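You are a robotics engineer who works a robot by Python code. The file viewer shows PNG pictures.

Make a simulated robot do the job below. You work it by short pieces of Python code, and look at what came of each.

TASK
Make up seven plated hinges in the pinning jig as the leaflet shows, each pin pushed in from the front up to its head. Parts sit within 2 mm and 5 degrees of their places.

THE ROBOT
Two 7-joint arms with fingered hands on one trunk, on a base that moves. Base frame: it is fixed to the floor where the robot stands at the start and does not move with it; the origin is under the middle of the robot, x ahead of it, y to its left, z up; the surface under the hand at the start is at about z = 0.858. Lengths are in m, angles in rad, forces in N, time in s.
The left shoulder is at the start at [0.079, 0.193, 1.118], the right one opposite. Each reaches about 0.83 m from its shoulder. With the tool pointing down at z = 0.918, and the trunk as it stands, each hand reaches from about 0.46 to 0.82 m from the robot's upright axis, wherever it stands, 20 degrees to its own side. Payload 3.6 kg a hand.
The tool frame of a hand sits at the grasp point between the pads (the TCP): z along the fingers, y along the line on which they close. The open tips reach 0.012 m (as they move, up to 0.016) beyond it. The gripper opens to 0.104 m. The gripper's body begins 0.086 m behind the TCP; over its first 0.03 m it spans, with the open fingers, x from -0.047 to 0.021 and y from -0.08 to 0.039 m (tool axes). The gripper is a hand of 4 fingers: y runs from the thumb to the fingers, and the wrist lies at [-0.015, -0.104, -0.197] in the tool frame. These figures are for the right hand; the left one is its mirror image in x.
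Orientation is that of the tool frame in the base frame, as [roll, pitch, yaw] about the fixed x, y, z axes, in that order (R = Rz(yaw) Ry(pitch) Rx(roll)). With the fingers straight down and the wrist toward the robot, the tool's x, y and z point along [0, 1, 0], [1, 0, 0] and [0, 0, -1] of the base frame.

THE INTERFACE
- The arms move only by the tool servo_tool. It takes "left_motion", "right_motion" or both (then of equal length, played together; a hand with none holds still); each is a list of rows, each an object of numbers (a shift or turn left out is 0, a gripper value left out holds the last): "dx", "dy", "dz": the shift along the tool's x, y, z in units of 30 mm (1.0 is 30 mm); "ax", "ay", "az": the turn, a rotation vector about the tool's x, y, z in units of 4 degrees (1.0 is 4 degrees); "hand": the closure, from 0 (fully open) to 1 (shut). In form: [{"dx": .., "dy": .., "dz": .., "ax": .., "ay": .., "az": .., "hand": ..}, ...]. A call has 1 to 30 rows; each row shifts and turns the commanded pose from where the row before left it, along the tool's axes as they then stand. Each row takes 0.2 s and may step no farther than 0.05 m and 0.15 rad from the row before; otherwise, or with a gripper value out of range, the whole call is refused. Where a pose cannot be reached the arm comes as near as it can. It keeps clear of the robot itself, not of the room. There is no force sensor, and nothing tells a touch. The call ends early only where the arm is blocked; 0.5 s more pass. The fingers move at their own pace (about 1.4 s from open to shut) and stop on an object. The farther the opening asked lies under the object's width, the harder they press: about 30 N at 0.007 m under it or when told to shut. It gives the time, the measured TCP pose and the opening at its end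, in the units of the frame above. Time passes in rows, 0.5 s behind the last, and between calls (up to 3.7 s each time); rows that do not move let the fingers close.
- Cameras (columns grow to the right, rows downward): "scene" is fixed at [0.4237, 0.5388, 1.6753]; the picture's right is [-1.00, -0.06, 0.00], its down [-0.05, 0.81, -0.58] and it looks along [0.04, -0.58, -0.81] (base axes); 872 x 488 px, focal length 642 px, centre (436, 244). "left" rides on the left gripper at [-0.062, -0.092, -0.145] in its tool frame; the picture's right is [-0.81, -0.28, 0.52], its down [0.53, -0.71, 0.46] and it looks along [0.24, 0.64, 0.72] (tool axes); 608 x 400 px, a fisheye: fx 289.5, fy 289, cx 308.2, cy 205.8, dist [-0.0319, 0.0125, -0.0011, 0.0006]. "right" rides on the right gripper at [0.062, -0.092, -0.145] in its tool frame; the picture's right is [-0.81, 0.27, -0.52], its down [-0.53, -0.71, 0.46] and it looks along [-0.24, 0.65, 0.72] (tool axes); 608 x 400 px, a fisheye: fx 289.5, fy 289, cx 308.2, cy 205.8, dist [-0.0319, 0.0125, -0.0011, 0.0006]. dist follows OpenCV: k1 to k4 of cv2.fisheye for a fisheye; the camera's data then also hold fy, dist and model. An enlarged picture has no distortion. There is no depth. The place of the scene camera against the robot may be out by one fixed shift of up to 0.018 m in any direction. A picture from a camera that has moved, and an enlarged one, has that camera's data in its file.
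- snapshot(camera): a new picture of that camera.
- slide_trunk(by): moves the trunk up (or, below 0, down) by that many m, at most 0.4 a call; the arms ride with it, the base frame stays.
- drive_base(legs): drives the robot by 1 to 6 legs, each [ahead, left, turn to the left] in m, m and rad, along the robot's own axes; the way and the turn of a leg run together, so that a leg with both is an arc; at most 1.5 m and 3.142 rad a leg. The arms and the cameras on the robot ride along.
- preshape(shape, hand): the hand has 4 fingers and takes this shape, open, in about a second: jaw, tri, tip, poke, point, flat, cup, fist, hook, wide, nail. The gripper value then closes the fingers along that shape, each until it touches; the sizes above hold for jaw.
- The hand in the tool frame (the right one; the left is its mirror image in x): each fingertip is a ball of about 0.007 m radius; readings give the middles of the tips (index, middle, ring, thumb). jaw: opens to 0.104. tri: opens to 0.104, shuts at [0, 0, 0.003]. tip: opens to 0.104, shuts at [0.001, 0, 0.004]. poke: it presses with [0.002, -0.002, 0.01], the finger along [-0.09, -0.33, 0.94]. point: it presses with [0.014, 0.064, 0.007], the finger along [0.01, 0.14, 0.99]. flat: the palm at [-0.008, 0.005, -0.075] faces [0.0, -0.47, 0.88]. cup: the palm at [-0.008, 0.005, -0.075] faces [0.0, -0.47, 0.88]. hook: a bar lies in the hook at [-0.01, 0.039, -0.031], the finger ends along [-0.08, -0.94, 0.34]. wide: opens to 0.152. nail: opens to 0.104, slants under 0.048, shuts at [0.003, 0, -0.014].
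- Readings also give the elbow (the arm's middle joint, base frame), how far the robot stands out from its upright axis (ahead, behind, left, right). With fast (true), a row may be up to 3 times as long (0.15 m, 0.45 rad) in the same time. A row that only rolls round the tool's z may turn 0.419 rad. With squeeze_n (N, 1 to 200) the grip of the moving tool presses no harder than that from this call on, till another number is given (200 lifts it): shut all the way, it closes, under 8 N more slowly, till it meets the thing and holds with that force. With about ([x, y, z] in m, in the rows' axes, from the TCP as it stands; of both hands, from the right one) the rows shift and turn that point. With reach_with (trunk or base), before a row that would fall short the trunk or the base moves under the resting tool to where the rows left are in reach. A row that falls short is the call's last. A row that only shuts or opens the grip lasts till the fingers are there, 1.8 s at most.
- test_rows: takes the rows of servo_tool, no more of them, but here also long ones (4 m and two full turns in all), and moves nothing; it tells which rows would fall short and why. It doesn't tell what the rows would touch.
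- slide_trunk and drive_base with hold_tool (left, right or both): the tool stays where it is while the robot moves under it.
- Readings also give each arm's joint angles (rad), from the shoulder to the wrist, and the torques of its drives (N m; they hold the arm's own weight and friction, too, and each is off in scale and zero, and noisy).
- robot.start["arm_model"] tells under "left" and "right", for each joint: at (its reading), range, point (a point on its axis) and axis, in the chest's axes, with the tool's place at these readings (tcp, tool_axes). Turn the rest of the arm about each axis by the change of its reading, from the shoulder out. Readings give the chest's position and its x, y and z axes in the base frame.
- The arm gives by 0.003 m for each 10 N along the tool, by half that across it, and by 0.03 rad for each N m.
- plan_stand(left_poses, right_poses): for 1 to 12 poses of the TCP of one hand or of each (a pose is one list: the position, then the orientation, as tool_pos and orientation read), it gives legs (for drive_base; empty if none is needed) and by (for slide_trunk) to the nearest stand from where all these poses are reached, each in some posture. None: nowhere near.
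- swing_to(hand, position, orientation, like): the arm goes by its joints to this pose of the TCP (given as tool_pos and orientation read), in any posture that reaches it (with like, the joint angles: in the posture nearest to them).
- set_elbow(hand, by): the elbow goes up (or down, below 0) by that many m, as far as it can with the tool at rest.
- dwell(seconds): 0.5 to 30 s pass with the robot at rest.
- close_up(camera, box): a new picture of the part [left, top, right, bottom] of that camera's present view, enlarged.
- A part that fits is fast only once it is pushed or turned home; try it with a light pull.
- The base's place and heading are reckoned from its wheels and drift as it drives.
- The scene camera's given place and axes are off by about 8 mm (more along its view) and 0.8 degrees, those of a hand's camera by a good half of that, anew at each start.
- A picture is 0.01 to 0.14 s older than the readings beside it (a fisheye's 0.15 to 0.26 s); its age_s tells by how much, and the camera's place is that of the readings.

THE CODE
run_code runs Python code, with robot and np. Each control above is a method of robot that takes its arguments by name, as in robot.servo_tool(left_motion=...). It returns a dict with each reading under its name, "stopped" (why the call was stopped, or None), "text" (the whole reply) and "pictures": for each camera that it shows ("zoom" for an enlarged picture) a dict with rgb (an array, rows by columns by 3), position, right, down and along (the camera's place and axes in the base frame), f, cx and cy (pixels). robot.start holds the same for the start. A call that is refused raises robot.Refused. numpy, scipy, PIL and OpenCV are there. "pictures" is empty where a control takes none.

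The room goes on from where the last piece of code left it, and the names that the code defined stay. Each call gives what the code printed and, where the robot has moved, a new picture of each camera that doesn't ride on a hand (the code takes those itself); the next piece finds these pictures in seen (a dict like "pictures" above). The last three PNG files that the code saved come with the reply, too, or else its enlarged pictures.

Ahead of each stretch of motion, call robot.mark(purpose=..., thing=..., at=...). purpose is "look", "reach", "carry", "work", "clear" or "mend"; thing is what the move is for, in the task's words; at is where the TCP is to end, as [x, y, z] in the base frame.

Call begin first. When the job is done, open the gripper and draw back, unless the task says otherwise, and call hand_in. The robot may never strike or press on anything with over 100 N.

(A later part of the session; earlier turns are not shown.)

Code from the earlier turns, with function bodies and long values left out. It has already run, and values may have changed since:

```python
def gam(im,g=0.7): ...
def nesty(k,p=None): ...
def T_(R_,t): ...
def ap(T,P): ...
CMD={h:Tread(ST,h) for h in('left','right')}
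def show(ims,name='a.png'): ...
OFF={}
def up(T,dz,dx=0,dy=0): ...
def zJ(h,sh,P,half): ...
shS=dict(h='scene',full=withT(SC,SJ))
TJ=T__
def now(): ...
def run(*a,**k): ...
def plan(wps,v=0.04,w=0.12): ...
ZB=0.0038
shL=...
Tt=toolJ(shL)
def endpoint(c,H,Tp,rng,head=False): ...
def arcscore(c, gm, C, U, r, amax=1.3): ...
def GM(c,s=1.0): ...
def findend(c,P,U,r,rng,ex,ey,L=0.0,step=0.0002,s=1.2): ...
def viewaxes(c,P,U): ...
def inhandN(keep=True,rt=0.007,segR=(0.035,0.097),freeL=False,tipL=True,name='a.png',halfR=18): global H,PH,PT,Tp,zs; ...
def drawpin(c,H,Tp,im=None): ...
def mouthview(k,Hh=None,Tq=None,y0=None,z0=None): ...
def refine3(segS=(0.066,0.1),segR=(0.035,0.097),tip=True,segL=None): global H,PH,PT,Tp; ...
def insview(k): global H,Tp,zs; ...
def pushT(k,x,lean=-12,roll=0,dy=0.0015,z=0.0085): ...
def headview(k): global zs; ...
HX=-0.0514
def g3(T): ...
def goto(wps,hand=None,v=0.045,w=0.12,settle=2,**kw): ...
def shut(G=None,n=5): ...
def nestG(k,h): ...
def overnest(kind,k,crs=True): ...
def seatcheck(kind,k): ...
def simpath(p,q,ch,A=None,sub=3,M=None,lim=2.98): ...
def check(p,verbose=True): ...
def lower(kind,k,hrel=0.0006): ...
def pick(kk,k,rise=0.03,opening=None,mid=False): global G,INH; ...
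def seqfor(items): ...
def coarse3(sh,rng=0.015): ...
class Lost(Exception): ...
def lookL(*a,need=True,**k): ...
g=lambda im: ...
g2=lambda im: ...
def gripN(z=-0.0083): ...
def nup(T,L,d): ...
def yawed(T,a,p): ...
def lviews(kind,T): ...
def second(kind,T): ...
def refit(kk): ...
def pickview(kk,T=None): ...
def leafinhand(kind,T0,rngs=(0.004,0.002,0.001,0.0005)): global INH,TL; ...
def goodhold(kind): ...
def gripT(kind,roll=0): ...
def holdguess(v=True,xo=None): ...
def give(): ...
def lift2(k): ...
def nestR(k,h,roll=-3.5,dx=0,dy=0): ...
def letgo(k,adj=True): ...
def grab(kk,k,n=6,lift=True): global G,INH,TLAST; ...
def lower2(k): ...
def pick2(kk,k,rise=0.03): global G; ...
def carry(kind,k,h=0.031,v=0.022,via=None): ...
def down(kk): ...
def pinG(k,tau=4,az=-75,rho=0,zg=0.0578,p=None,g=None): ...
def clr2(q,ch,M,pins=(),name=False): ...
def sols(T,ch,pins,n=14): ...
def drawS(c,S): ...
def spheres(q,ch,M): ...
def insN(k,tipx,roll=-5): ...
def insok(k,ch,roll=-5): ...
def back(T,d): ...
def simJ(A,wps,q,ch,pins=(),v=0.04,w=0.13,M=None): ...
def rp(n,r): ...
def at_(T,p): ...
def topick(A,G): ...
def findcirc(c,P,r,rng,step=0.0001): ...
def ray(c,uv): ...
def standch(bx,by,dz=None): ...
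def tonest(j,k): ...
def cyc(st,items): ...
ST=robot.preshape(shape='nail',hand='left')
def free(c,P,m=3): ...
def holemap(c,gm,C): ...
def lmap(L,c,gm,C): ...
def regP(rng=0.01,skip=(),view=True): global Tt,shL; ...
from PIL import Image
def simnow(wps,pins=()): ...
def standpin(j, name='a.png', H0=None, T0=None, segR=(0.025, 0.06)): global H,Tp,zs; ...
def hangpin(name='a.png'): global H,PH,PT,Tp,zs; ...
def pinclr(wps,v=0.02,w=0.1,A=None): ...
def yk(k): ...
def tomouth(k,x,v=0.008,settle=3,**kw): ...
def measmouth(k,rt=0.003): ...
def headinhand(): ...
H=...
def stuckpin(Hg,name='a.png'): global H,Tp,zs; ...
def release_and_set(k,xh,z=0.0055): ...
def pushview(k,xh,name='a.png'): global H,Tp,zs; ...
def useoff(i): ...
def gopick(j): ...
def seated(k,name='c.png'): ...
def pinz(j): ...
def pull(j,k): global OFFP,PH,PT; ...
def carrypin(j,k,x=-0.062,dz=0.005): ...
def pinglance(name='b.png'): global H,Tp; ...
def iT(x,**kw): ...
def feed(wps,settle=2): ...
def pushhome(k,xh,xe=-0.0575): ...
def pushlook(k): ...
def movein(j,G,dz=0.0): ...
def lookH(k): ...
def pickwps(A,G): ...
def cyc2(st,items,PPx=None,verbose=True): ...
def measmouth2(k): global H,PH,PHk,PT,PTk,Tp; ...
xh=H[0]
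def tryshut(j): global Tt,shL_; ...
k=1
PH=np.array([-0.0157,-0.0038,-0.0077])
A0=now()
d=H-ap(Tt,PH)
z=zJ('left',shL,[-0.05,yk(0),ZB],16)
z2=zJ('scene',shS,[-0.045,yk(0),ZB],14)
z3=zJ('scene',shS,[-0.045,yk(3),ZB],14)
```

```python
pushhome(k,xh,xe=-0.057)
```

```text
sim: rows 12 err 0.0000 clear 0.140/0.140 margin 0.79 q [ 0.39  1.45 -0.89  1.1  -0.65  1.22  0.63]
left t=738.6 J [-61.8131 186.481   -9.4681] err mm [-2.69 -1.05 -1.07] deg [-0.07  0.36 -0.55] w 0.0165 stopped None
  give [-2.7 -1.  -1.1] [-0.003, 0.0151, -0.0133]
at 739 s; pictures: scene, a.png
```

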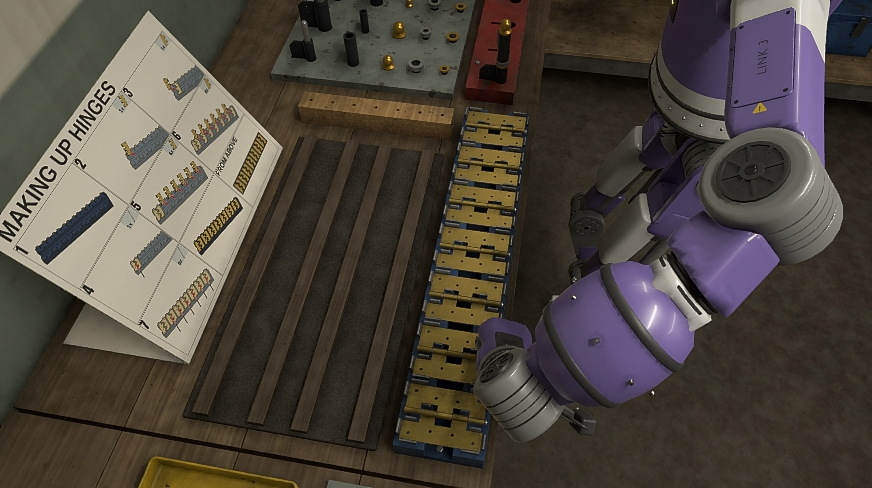

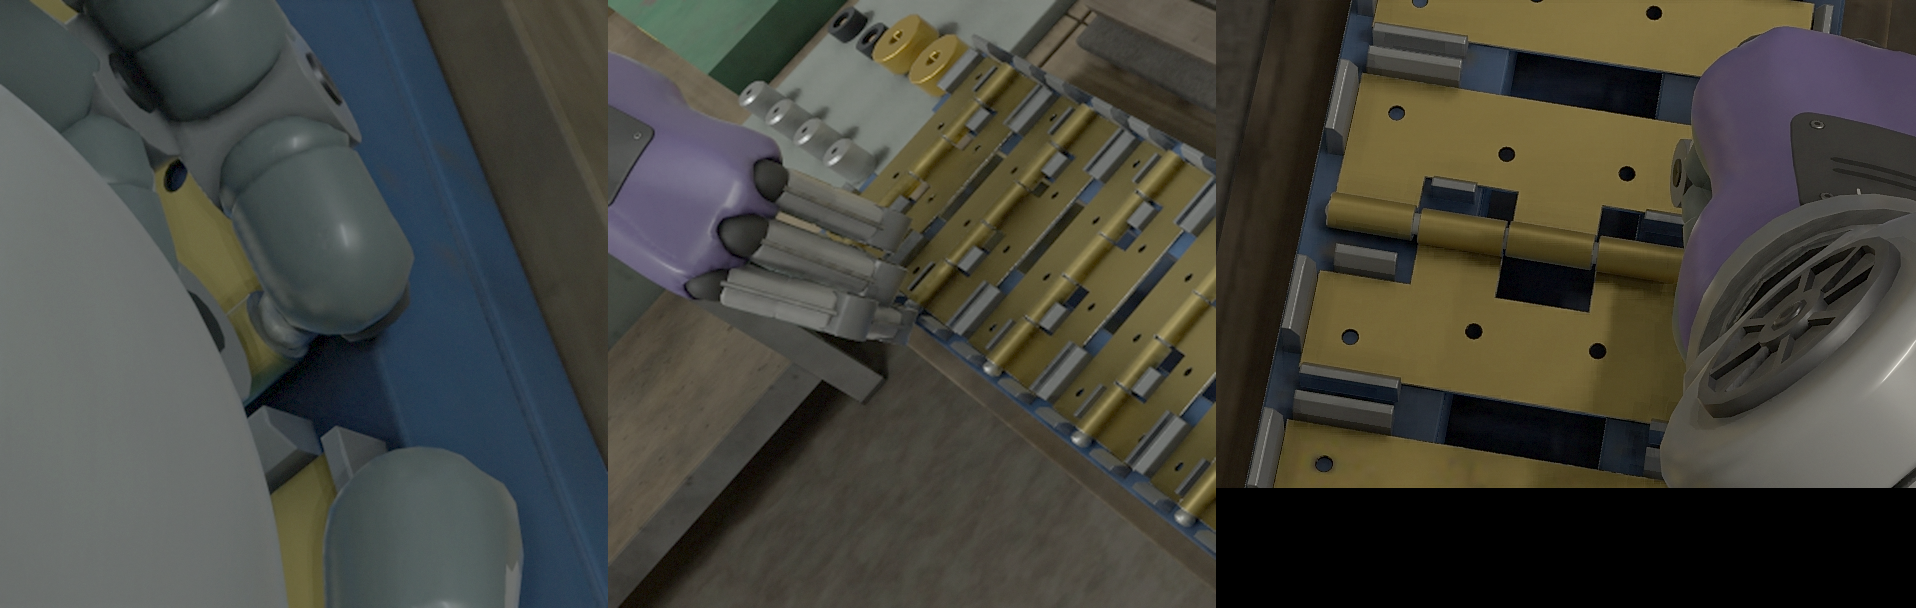

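```python
A=now(); E=up(A,0.09,dx=-0.10,dy=-0.02); wps=[(up(A,0.003,dx=-0.016),0.012),(up(A,0.04,dx=-0.05),0.03),(E,0.03)]
r=simnow(wps); p=plan(wps,0.03,0.12)
if check(p) and r['err']<0.001:
    robot.mark(purpose='clear',thing='hinges',at=ap(TJ,E[:3,3]).tolist())
    p=p+[p[-1]]*2; hl=[None]*len(p); hl[4]=0.0; hr=[None]*len(p); hr[4]=0.0
    run(pl=p,pr=[CMD['right']]*len(p),hl=hl,hr=hr)
print(ST['left_grip_width'],ST['right_grip_width'],ST['stopped'])
ims=[]
for kk in range(7):
    y=yk(kk); H_=np.array([HX,y,ZB]); z1=zJ('scene',shS,[0,y,0.004],36+2*(6-kk))
    Hs,s1=findend(z1,H_,np.array([-1.,0,0]),0.00305,0.004,np.array([1.,0,0]),np.array([0,0.25,0]),step=0.0002,s=0.8); print(kk,'head x %.1f (%.1f)'%(Hs[0]*1000,s1))
    ims.append(gam(z1['rgb'],0.7)[70:420,130:750])
Image.fromarray(np.vstack([np.hstack(ims[:2]),np.hstack(ims[2:4])])).save('a.png'); Image.fromarray(np.vstack([np.hstack(ims[4:6]),np.hstack([ims[6],ims[6]*0])])).save('b.png')
```

```text
sim    n=8 err 0.0001 clr -0.003 jig/6@0 marg 0.60 dq 0.11 [ 0.29  1.97 -1.22  1.59 -0.15  1.05  0.28]
  sim: rows 8 err 0.0001 clear 0.142/0.142 margin 0.60 q [ 0.29  1.97 -1.23  1.59 -0.15  1.05  0.28]
left t=740.8 J [-157.448   167.1036   81.0674] err mm [ 1.07 -0.34 -1.21] deg [-0.28  0.04 -0.3 ] w 0.1039 stopped None
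right t=740.8 J [  -4.5923 -705.2894  262.3911] err mm [-1.1  0.8 -0.7] deg [ 0.23  0.17 -0.11] w 0.097 stopped None
0.1039 0.097 None
0 head x -51.0 (3.3)
1 head x -51.0 (3.7)
2 head x -50.8 (3.6)
3 head x -51.2 (3.4)
4 head x -50.8 (3.5)
5 head x -50.8 (3.0)
6 head x -51.2 (3.4)
at 743 s; pictures: scene, a.png, b.png
```

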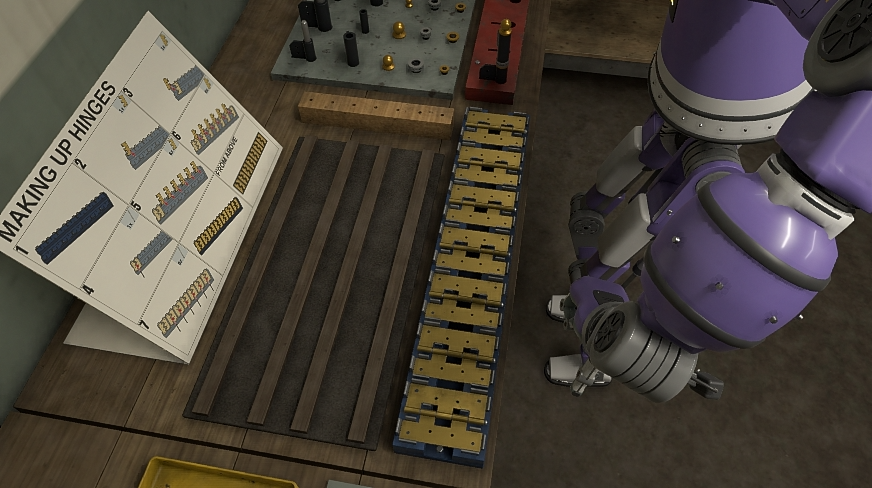

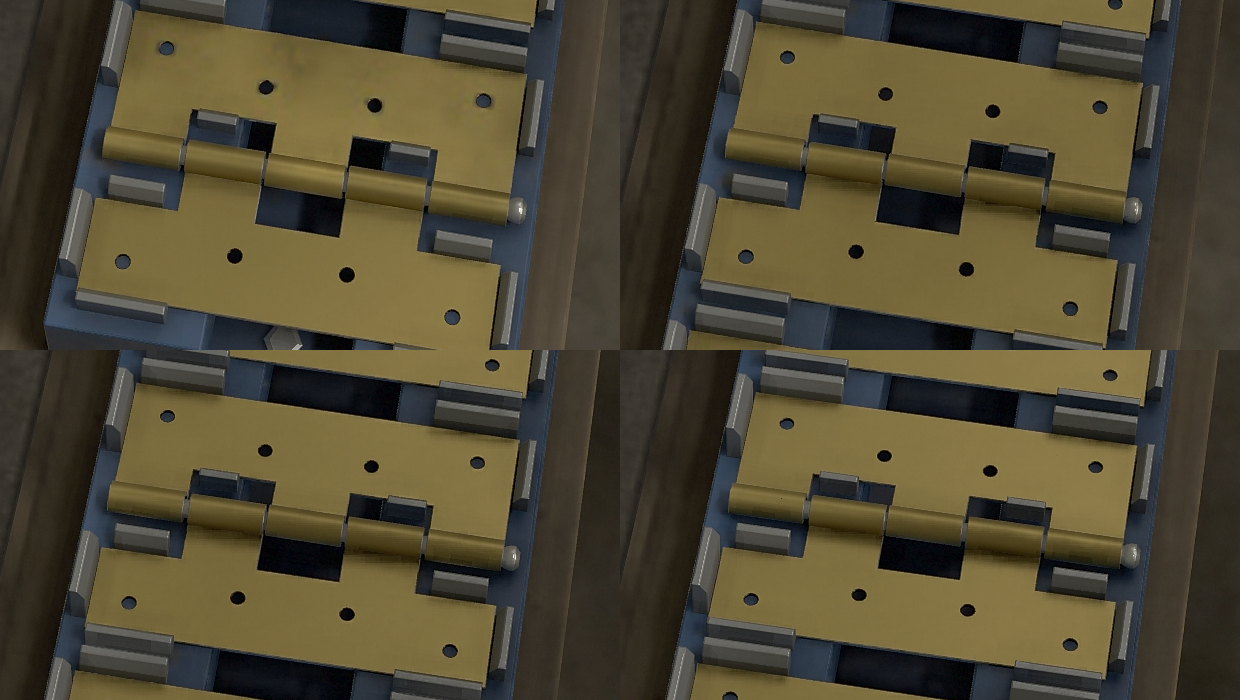

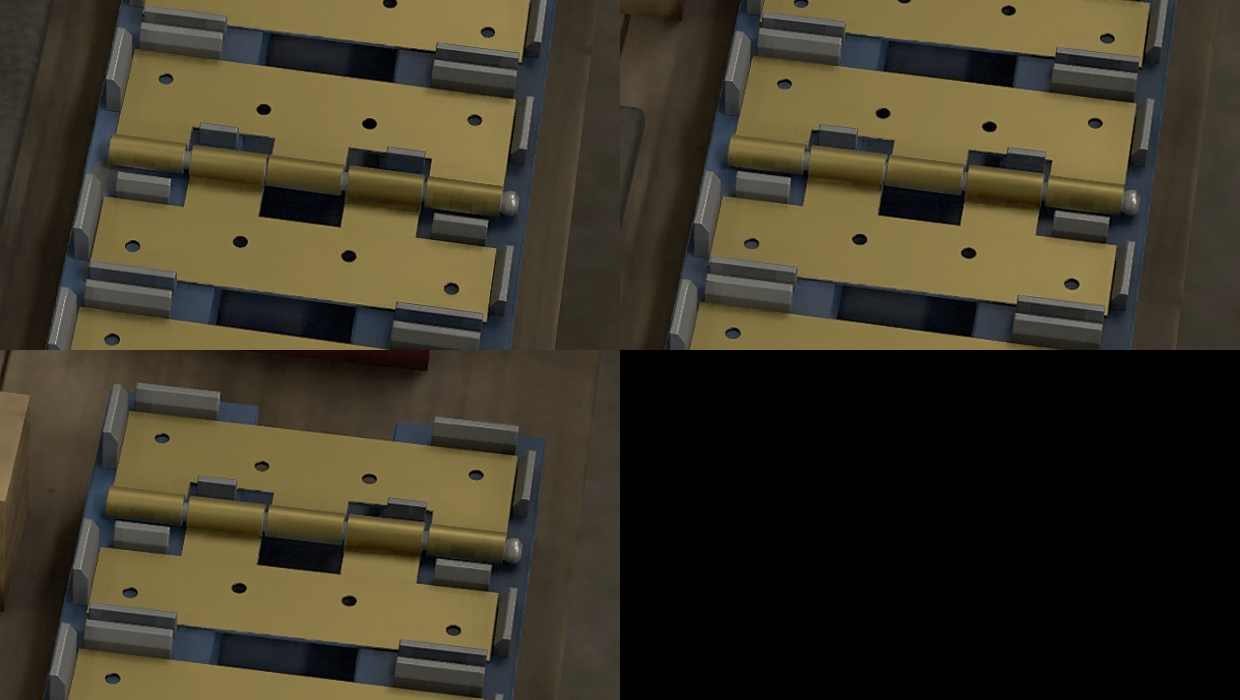

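```python
s0=robot.start['pictures']['scene']['rgb']; s1=robot.snapshot(camera='scene')['pictures']['scene']['rgb']
Image.fromarray(np.hstack([gam(s0,0.75),gam(s1,0.75)])).save('a.png')
z=robot.close_up(camera='scene',box=[110,120,300,370])['pictures']['zoom']['rgb']; z2=robot.close_up(camera='scene',box=[370,90,560,480])['pictures']['zoom']['rgb']
print(z.shape,z2.shape)
Image.fromarray(gam(z,0.8)).resize((z.shape[1]*2,z.shape[0]*2),Image.LANCZOS).save('b.png')
r0=robot.snapshot(camera='right')['pictures']['right']['rgb']; l0=robot.snapshot(camera='left')['pictures']['left']['rgb']
Image.fromarray(np.hstack([gam(l0,0.7),gam(r0,0.7)])).resize((1824,600),Image.LANCZOS).save('c.png')
```

```text
(488, 872, 3) (488, 872, 3)
at 748 s; pictures: a.png, b.png, c.png
```

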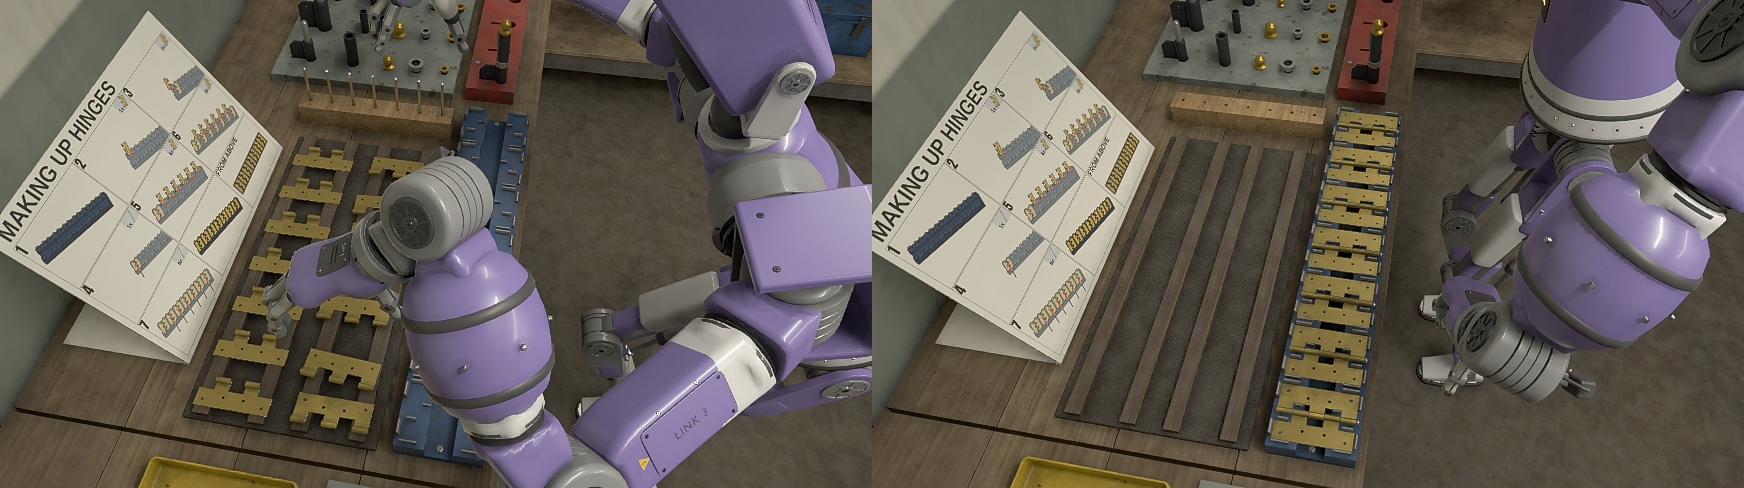

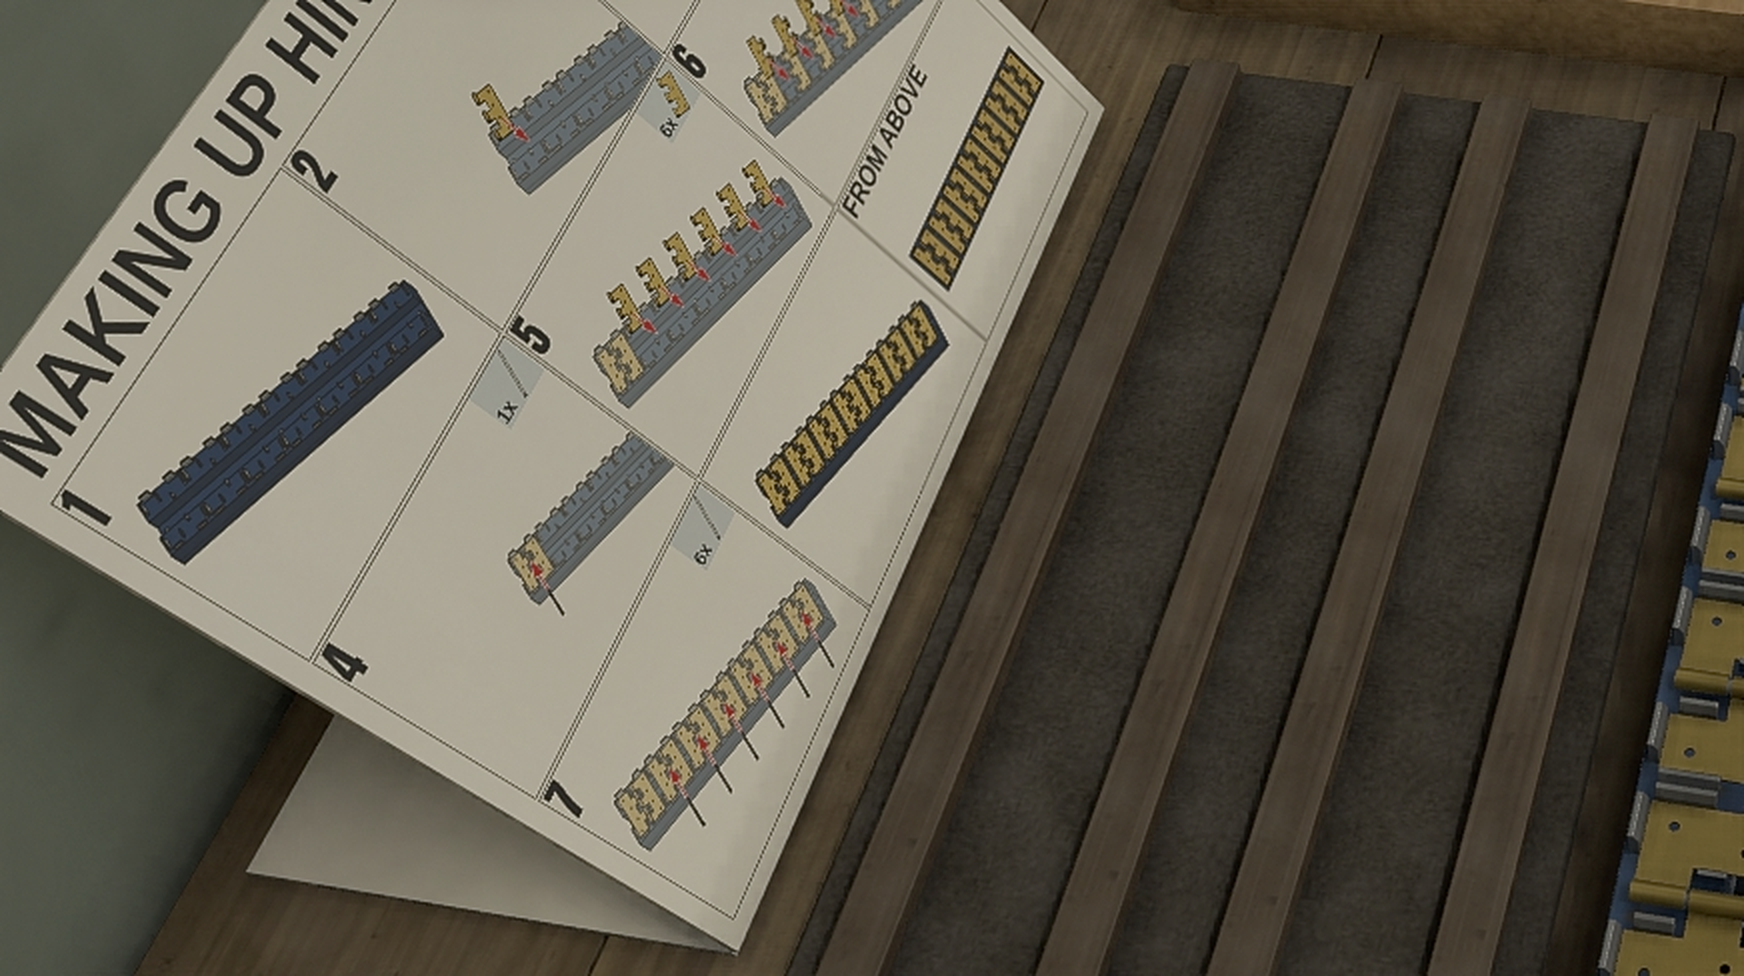

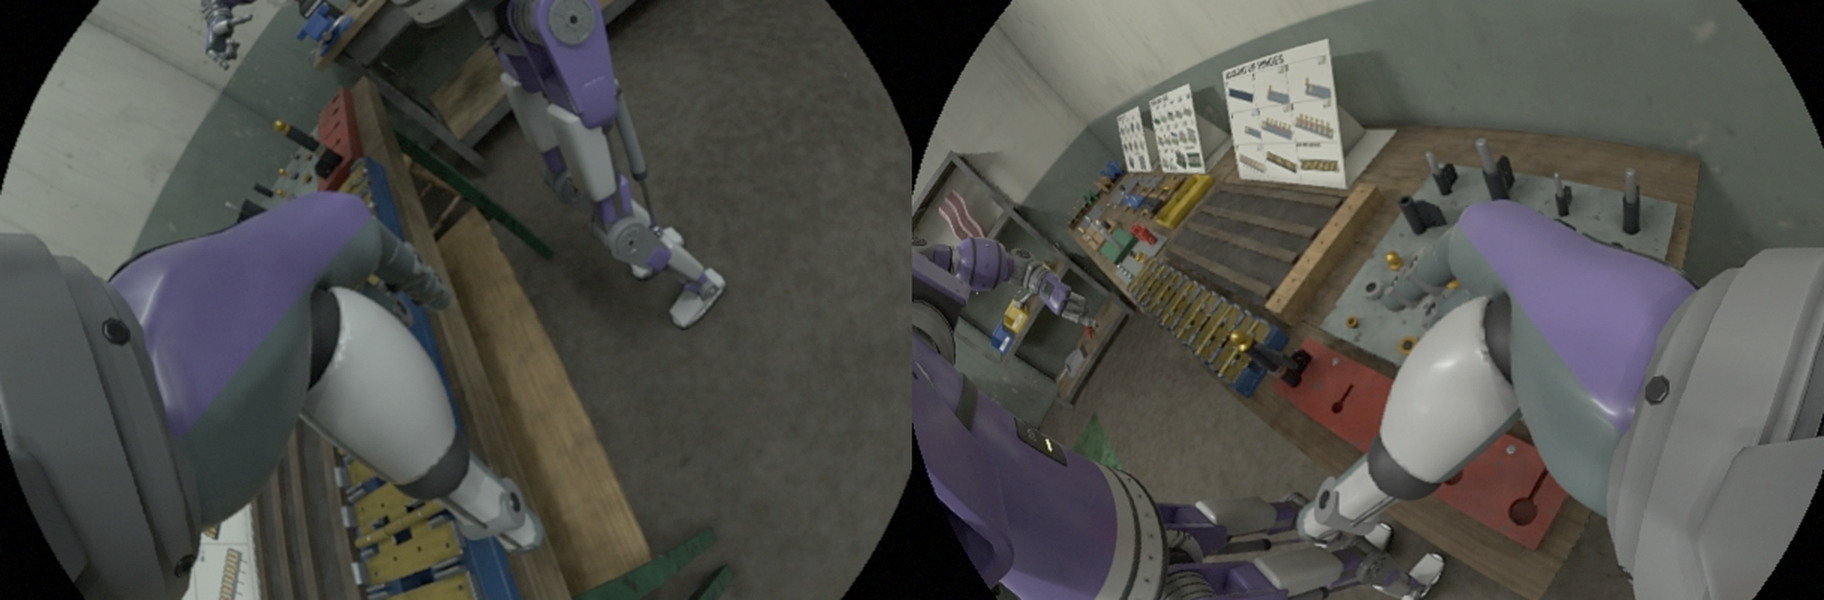

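Request:
hand_in()

```text
Handed in.
```

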